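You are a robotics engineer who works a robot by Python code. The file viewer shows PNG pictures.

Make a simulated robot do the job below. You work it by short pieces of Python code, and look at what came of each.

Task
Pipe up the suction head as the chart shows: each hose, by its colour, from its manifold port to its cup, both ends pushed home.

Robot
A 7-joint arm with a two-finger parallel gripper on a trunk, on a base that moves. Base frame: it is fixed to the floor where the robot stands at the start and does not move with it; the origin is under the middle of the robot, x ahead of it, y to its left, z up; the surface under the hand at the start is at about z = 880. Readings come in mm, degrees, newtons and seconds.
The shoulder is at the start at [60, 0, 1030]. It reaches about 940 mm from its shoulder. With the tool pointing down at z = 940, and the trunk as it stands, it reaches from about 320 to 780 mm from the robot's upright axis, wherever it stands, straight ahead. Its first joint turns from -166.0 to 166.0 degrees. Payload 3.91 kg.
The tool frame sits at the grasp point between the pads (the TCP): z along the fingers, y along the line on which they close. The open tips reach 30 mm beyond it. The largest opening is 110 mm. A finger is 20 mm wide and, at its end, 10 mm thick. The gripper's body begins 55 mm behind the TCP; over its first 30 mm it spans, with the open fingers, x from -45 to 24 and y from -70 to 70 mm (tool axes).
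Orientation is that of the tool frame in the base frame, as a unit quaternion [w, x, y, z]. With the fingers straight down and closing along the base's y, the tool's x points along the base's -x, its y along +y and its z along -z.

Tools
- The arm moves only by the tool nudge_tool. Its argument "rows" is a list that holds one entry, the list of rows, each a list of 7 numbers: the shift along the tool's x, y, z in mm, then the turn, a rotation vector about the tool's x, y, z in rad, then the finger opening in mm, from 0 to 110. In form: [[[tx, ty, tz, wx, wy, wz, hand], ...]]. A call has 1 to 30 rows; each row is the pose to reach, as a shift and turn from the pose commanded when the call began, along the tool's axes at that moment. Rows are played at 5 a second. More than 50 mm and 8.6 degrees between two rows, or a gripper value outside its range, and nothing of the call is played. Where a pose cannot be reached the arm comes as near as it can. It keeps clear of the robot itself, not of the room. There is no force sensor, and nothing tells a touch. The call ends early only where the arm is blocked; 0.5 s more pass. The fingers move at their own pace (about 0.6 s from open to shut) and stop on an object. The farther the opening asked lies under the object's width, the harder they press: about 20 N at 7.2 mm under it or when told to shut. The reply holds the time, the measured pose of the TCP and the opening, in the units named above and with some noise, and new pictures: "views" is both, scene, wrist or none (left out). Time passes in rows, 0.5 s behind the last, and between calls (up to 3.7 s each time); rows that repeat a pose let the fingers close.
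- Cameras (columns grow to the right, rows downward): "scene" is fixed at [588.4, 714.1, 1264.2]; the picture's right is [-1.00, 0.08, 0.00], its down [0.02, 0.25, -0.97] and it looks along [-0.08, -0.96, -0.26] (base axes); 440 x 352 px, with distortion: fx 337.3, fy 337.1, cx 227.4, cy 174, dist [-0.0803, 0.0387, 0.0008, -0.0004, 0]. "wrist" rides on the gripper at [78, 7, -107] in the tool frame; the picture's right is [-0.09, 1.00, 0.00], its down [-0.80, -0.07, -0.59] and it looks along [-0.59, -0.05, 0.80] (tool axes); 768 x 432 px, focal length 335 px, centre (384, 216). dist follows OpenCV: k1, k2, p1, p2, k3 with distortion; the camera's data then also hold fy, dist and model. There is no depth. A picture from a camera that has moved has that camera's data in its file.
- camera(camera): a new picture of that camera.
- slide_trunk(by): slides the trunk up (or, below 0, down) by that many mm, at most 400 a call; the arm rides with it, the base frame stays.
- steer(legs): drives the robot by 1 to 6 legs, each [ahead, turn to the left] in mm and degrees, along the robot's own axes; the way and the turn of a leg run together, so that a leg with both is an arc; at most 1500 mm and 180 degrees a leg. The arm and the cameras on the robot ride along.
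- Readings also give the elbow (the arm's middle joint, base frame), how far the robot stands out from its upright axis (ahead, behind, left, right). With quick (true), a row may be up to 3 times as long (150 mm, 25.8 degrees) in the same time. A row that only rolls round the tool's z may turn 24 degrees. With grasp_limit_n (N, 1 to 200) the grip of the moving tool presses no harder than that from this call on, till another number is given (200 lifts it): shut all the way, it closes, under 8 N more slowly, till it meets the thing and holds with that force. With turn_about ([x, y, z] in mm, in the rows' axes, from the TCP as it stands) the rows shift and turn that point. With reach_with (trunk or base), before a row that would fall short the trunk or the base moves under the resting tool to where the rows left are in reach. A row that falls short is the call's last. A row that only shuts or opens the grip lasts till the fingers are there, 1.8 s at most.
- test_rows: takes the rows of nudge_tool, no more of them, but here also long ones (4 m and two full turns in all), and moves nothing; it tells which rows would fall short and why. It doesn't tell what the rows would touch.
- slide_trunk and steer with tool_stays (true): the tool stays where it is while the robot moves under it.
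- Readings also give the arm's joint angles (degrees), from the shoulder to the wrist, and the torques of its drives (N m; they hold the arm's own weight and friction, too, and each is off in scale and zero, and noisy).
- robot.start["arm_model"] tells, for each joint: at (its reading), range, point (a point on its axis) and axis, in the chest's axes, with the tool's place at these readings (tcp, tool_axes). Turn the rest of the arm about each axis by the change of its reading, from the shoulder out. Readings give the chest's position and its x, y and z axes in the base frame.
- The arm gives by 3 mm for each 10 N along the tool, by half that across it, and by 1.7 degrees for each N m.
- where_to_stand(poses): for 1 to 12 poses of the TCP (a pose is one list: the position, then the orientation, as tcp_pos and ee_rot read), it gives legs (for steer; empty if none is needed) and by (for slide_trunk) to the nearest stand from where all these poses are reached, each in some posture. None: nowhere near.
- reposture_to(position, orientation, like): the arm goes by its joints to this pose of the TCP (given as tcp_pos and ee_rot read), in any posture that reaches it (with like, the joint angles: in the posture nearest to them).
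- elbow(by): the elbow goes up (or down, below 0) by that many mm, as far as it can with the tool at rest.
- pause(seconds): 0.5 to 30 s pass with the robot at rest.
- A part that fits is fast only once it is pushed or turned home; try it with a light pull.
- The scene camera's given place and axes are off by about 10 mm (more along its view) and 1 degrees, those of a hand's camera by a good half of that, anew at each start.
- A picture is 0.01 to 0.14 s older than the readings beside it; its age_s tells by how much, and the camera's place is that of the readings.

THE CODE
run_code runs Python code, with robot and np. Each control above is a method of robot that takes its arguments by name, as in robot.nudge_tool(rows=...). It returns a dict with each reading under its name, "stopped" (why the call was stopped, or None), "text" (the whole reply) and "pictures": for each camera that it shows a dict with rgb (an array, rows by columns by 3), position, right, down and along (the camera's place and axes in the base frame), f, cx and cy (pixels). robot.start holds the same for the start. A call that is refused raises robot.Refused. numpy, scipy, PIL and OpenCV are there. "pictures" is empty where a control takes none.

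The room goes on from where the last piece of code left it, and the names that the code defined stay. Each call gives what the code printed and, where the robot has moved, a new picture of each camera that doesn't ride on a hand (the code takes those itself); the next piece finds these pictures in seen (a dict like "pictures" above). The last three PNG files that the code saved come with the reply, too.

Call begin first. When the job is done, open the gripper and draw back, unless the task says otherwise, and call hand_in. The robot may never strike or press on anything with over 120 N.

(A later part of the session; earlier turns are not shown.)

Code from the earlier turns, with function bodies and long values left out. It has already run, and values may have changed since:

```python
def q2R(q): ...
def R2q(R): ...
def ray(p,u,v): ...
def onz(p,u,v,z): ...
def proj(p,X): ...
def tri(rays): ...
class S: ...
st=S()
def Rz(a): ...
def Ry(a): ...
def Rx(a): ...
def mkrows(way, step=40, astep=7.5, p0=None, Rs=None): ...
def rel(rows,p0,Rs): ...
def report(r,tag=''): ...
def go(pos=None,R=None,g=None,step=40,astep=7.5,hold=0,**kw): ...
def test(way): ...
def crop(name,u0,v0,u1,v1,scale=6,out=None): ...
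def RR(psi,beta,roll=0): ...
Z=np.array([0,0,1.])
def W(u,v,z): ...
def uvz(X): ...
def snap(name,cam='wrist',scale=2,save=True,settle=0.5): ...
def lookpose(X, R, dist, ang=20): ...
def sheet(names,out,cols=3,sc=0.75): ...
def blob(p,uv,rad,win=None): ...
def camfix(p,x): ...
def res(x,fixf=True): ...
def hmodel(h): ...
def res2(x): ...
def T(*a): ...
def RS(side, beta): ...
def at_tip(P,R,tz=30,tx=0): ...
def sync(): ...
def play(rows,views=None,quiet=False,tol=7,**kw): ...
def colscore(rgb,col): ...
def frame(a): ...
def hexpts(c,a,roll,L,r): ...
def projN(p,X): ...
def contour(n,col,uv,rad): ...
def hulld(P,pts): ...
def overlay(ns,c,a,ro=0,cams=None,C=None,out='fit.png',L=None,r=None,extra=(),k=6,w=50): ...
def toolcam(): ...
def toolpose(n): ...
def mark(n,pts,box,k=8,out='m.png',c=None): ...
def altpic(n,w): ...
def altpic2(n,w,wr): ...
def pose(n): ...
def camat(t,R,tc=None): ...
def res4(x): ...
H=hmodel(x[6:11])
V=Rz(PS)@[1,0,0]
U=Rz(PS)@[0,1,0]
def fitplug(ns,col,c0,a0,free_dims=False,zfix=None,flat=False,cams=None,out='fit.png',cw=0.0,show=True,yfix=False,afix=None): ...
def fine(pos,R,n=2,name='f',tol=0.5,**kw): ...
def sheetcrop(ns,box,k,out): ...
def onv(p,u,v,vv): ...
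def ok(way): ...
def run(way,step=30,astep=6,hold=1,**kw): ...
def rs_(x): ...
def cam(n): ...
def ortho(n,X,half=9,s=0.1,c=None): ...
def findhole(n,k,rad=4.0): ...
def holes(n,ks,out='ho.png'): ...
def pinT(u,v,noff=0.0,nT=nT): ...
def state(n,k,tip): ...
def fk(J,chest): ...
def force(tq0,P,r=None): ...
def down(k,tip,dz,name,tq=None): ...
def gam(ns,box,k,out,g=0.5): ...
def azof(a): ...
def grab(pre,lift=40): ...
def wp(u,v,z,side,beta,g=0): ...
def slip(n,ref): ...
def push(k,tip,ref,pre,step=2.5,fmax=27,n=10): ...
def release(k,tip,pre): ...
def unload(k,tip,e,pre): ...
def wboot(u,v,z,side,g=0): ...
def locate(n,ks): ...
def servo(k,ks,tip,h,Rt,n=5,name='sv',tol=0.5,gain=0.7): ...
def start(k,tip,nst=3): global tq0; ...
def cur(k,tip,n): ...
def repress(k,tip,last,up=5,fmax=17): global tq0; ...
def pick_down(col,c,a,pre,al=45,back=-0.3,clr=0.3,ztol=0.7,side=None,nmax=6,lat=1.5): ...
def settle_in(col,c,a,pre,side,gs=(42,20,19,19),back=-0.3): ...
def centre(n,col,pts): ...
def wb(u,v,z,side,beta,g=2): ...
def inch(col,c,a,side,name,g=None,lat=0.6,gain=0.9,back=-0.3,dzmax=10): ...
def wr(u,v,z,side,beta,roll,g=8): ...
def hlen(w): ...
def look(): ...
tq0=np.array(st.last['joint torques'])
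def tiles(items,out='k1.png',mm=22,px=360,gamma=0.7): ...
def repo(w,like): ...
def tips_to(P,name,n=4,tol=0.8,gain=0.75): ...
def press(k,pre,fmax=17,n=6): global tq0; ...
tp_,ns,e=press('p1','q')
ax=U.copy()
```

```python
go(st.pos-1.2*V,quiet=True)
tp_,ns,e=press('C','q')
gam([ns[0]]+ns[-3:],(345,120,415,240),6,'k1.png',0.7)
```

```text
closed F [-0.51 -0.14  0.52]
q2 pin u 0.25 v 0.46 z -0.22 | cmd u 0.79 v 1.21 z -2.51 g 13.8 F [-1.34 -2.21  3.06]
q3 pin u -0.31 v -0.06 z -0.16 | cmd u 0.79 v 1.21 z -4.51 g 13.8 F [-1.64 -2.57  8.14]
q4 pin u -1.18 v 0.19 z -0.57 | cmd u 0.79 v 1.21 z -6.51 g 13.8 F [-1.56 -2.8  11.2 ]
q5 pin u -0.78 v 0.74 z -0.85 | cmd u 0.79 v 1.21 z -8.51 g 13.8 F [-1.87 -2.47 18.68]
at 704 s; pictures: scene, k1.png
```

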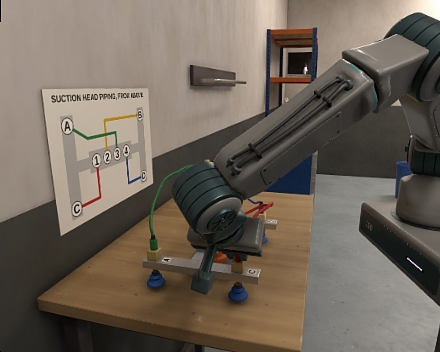

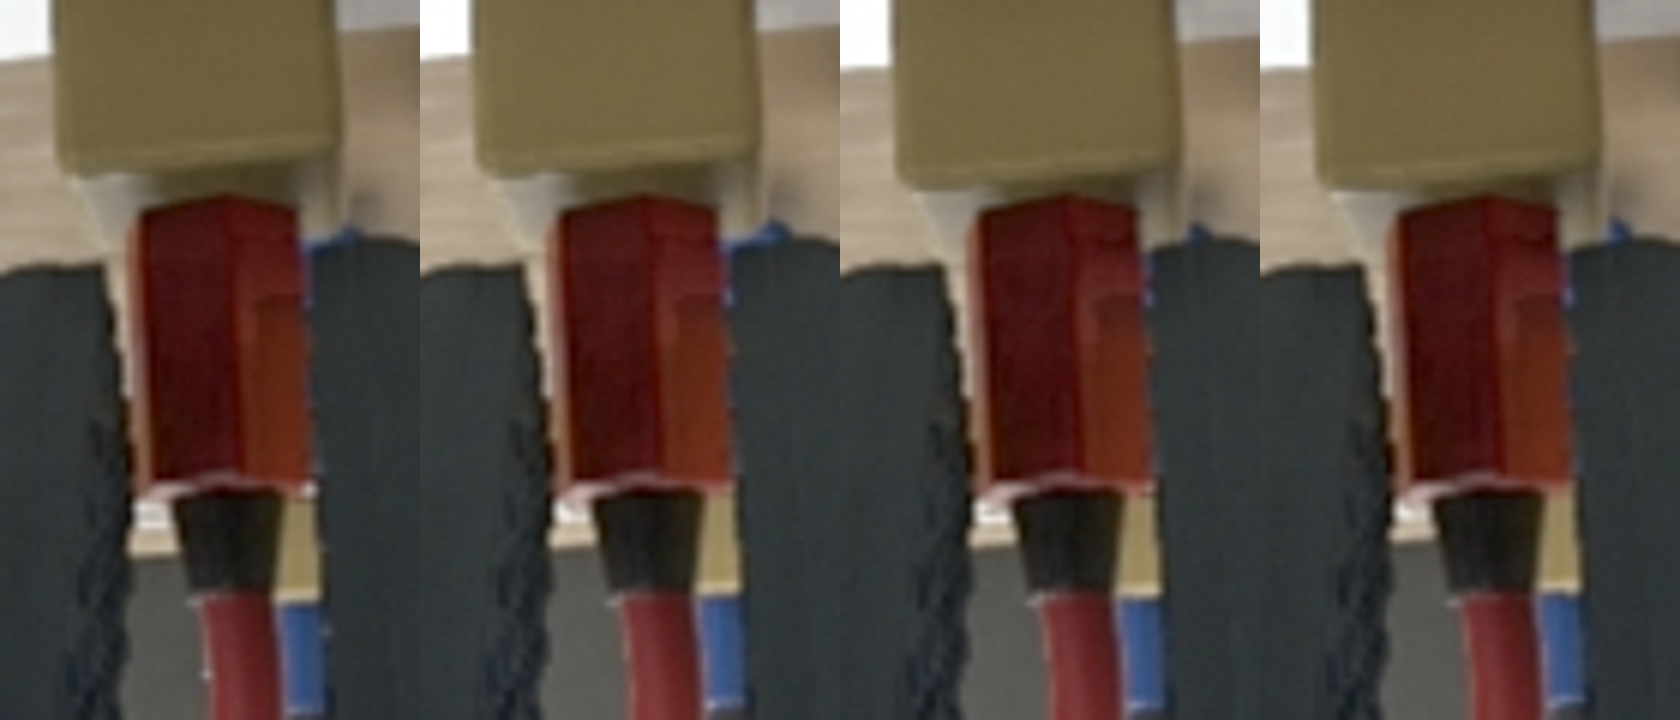

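```python
down('C',tp_,-5.5,'qu'); go(g=26,hold=2,quiet=True)
go(st.pos+U*22+Z*12,step=6); print(force(tq0,H['C'])[0])
run([wp(180,-85,1000,360,45,26),wp(185,-45,1005,345,60,8),wp(150,-40,1002,340,68,8),wp(105,-25,997,340,70,8)],step=15,astep=4)
snap('i4'); print(uvz(cam('i4')['position']), uvz(np.array(st.last['elbow'])))
go(st.pos-Z*5,quiet=True); snap('i5',save=False); print(uvz(cam('i5')['position']))
tiles([('i3','p1'),('i4','p1'),('i4','p2'),('i4','p4'),('i3','C'),('i4','C'),('i5','C'),('i5','A')])
```

```text
qu pin u -0.90 v 0.69 z -0.38 | cmd u 0.79 v 1.21 z -3.01 g 13.8 F [ 0.75 -0.63  3.16]
 t 707.0 tcp [547.4, 190.7, 1005.8] err [ 0.78 -1.31  1.34] aerr [-0.26  0.19  0.08] g 26.0 stop None J [-50.7, 57.7, -34.3, 74.2, -4.0, 86.3, 132.4]
[-0.25  0.33 -0.36]
 t 710.8 tcp [579.7, 139.1, 1008.0] err [-1.79 -1.37  0.74] aerr [ 0.03  0.13 -0.31] g 7.5 stop None J [-55.8, 65.5, -40.7, 77.2, -24.6, 81.4, 124.7]
[253.55 -71.23 970.08] [ 166.23 -365.49 1261.5 ]
[253.98 -70.2  964.41]
at 712 s; pictures: scene, i4.png, k1.png
```

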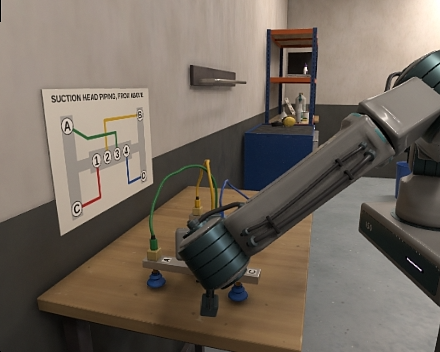

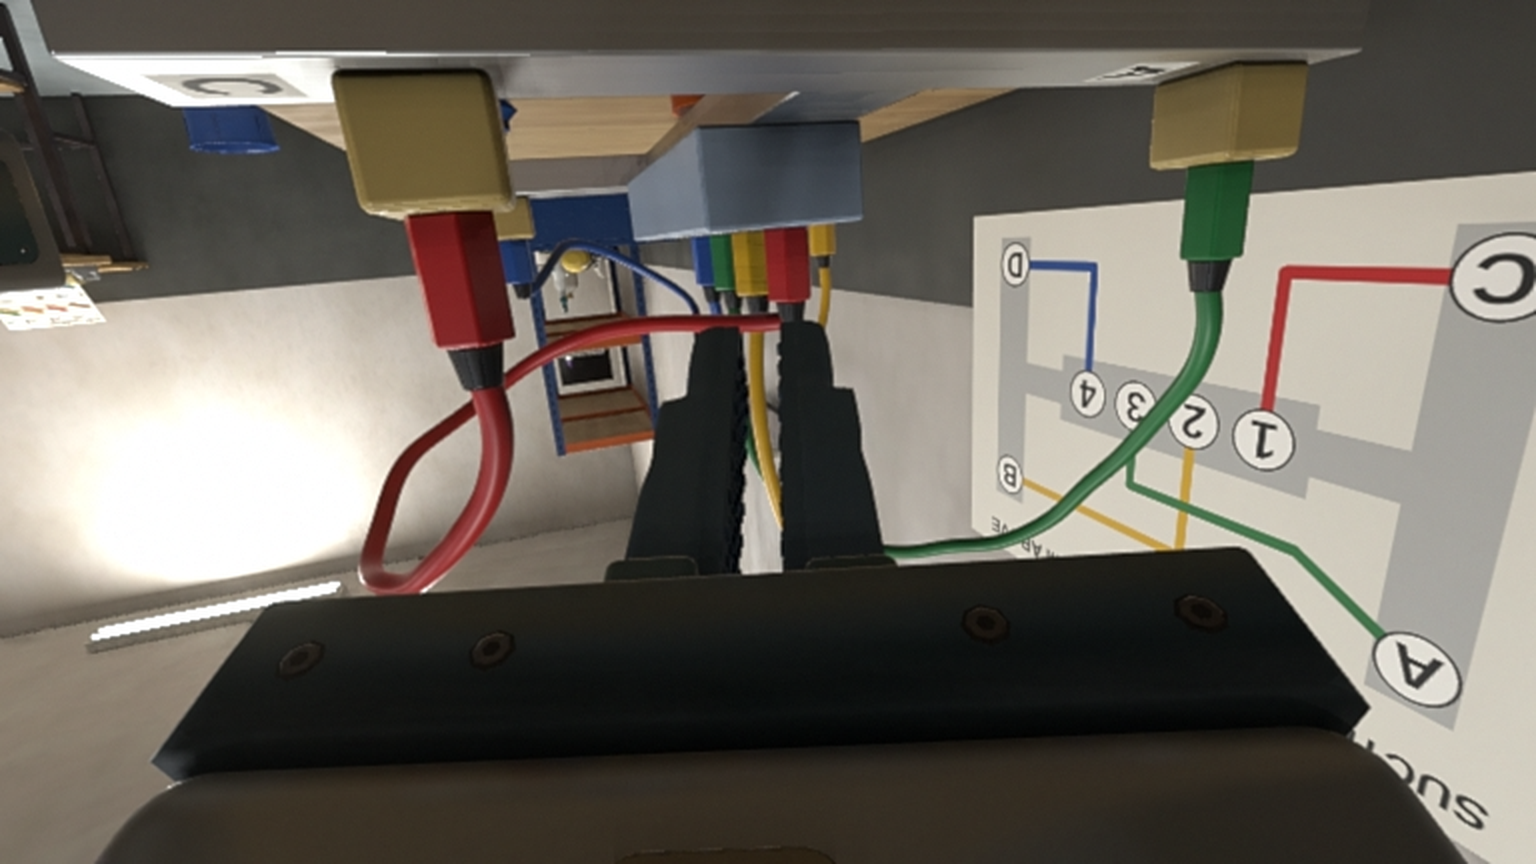

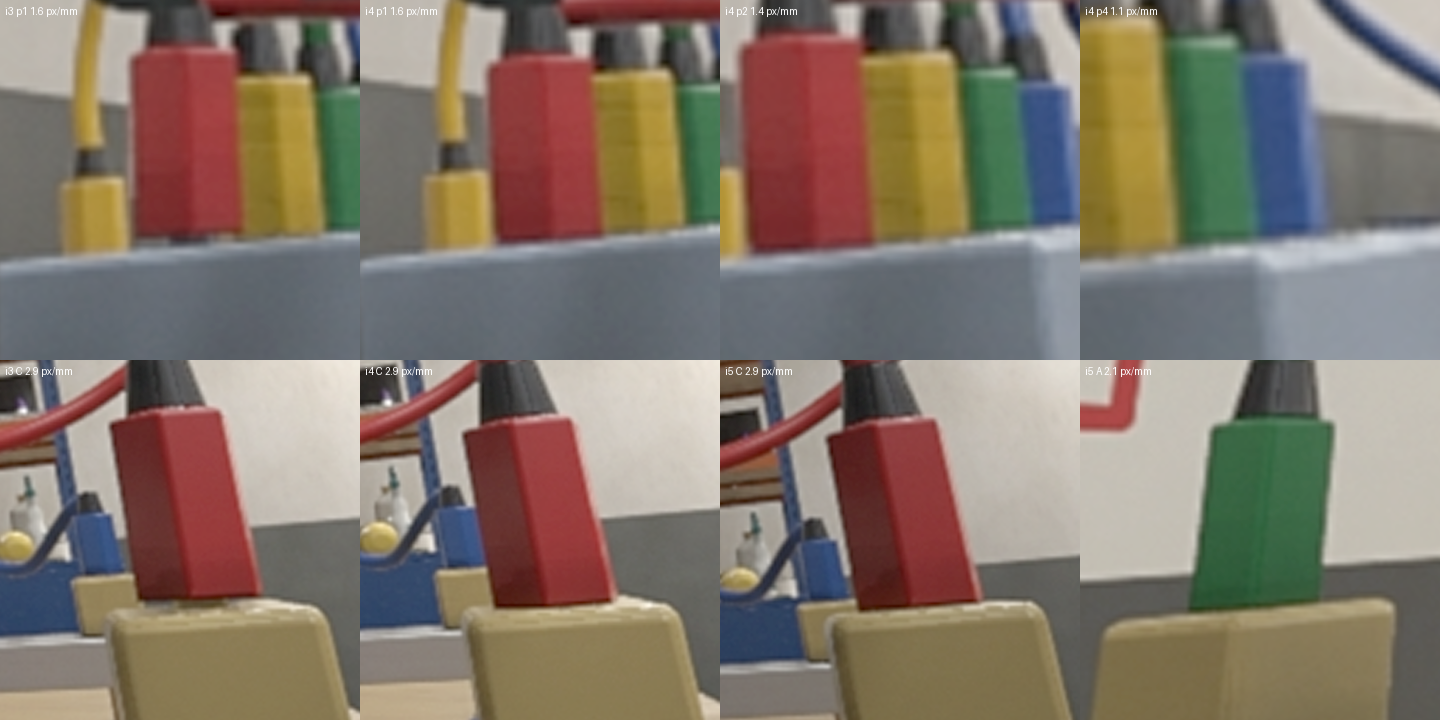

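```python
run([wp(150,-40,1005,340,68,8),wp(200,-55,1070,342,50,8),wp(215,-90,1190,335,20,8)],step=20,astep=5)
run([wp(110,-120,1240,300,5,8),wp(0,-110,1240,270,5,8)],step=30,astep=6)
go(g=100,hold=3)
r=robot.pause(seconds=5)
snap('fin'); snap('fs',cam='scene'); crop('fs',130,140,300,310,6,'k1.png'); print(st.last['text'])
```

```text
t 715.6 tcp [555.5, 248.2, 1217.7] err [ 0.07  0.5  -0.49] aerr [-0.05 -0.15 -0.21] g 7.5 stop None J [-50.1, 34.0, -29.3, 68.5, -3.1, 87.5, 108.8]
 t 718.8 tcp [465.4, 40.2, 1272.2] err [ 0.6  -1.51  2.31] aerr [-0.2   0.03  0.06] g 7.5 stop None J [-33.7, 0.5, -27.1, 101.3, -2.1, 73.7, 26.1]
 t 720.3 tcp [465.3, 40.3, 1272.2] err [ 0.5  -1.41  2.31] aerr [-0.22 -0.08  0.06] g 99.8 stop None J [-33.7, 0.6, -27.1, 101.3, -2.2, 73.7, 26.1]
time_s: 725.9
tcp_pos: [465.3, 40.3, 1272.2]
ee_rot: [0.044, 0.165, 0.985, -0.009]
gripper_width: 99.8
joint angles: [-33.7, 0.6, -27.1, 101.3, -2.2, 73.7, 26.1]
joint torques: [-0.59, -9.06, 0.15, -6.2, 0.01, -0.11, -0.05]
elbow: [99.3, 7.4, 1509.1]
joints allow a turn about the tool's z of: [140.0, -190.0]
trunk travel left (down, up): [-575.0, 35.0]
robot x, y, heading: [2.1, -4.7, -0.1]
stands out: [508.0, 250.0, 258.0, 258.0]
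chest position: [0.0, 0.6, 1131.3]
chest axes: [[1.0, 0.0, 0.0], [0.0, 1.0, -0.0001], [0.0, 0.0001, 1.0]]
at 726 s; pictures: scene, fin.png, fs.png, k1.png
```

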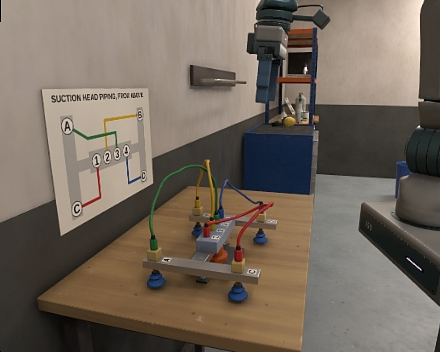

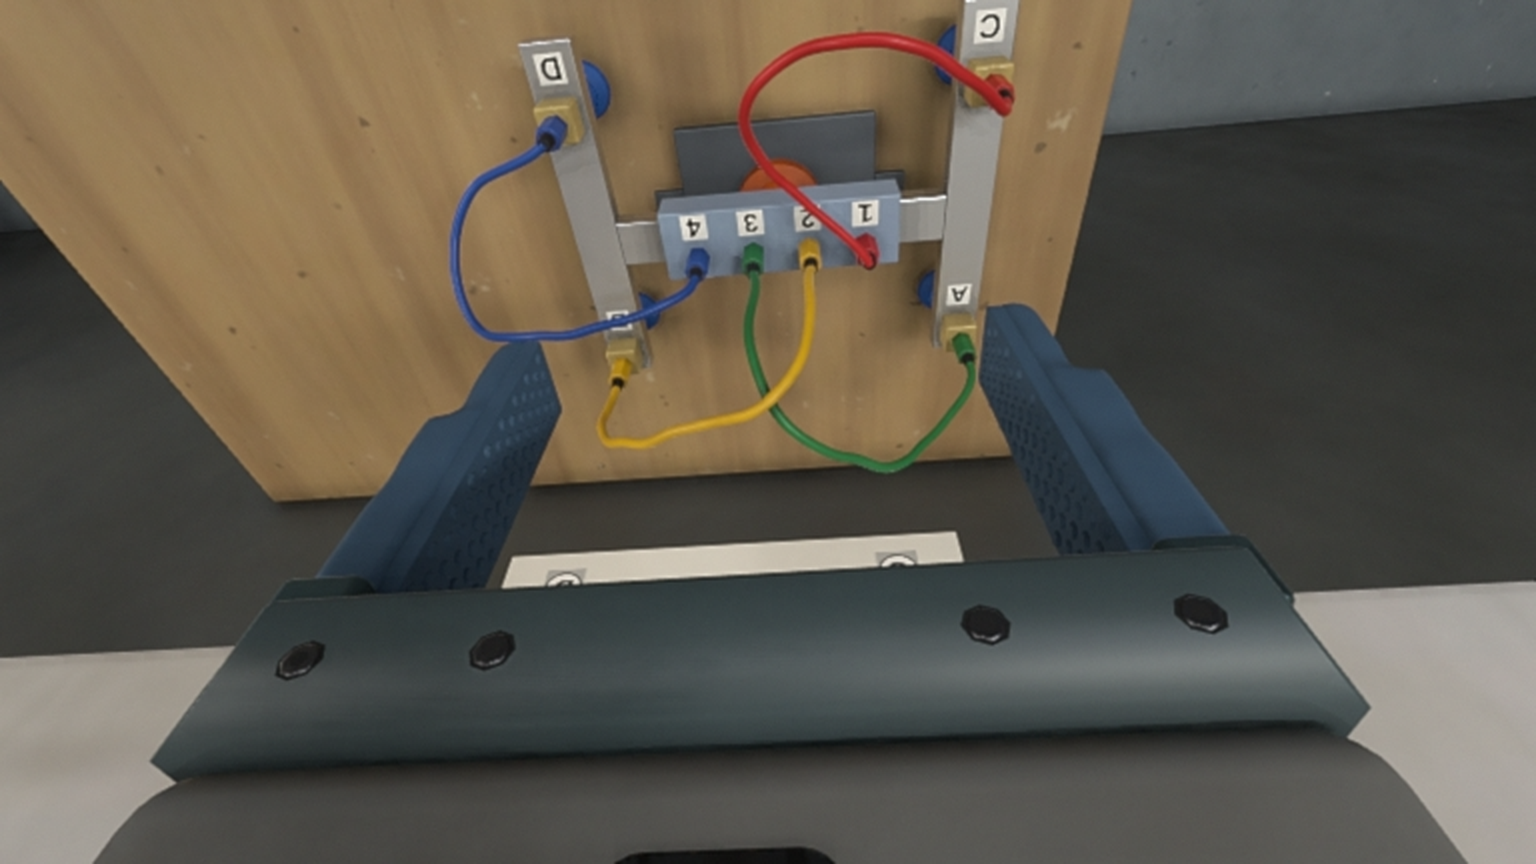

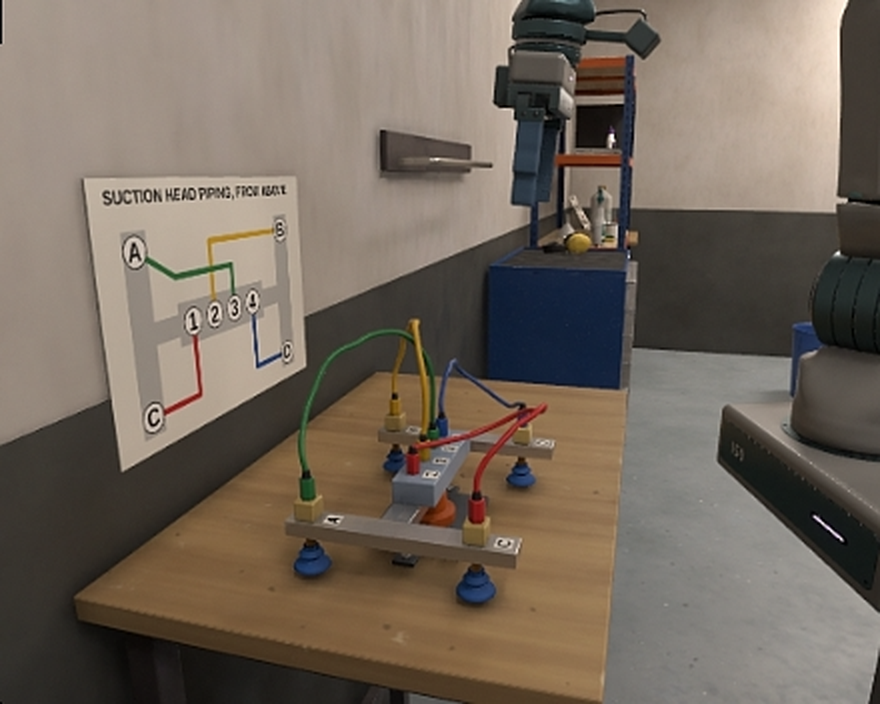

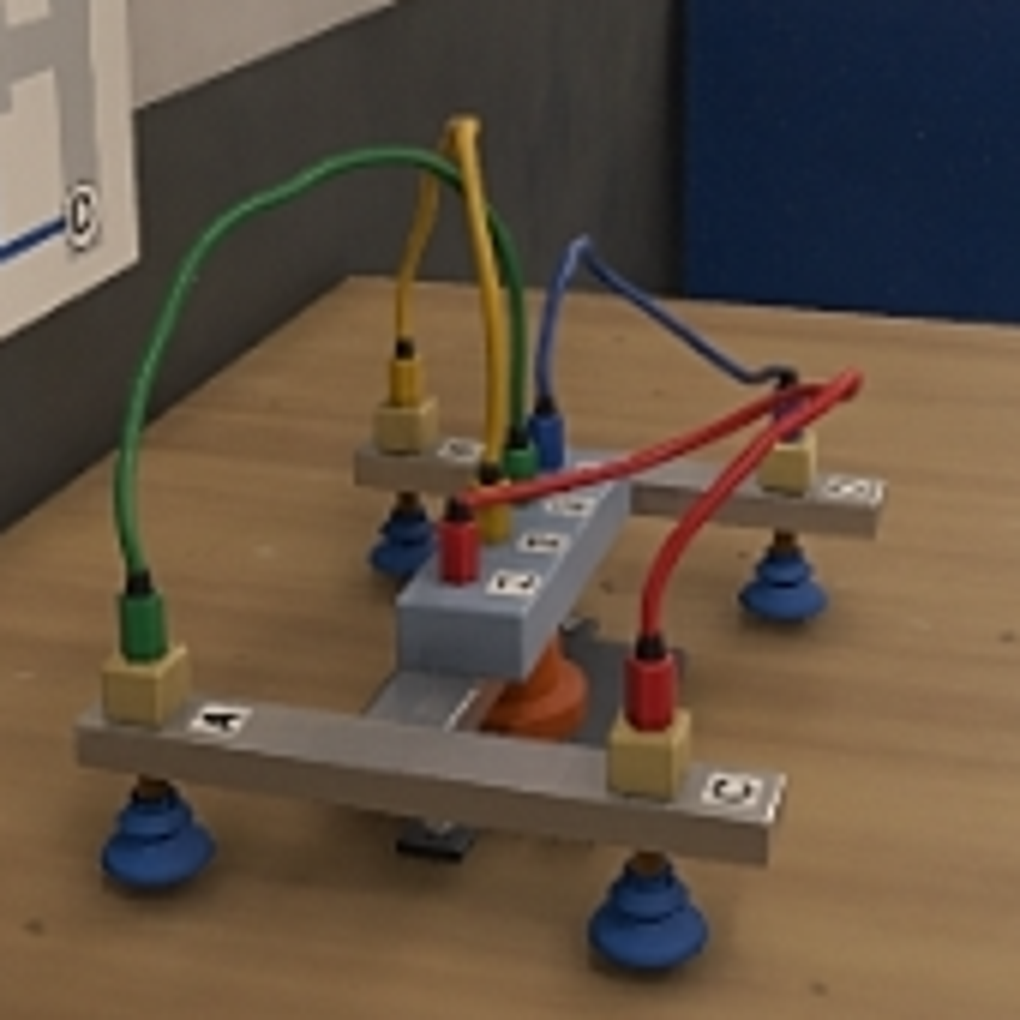

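Request:
hand_in()

```text
Handed in.
```

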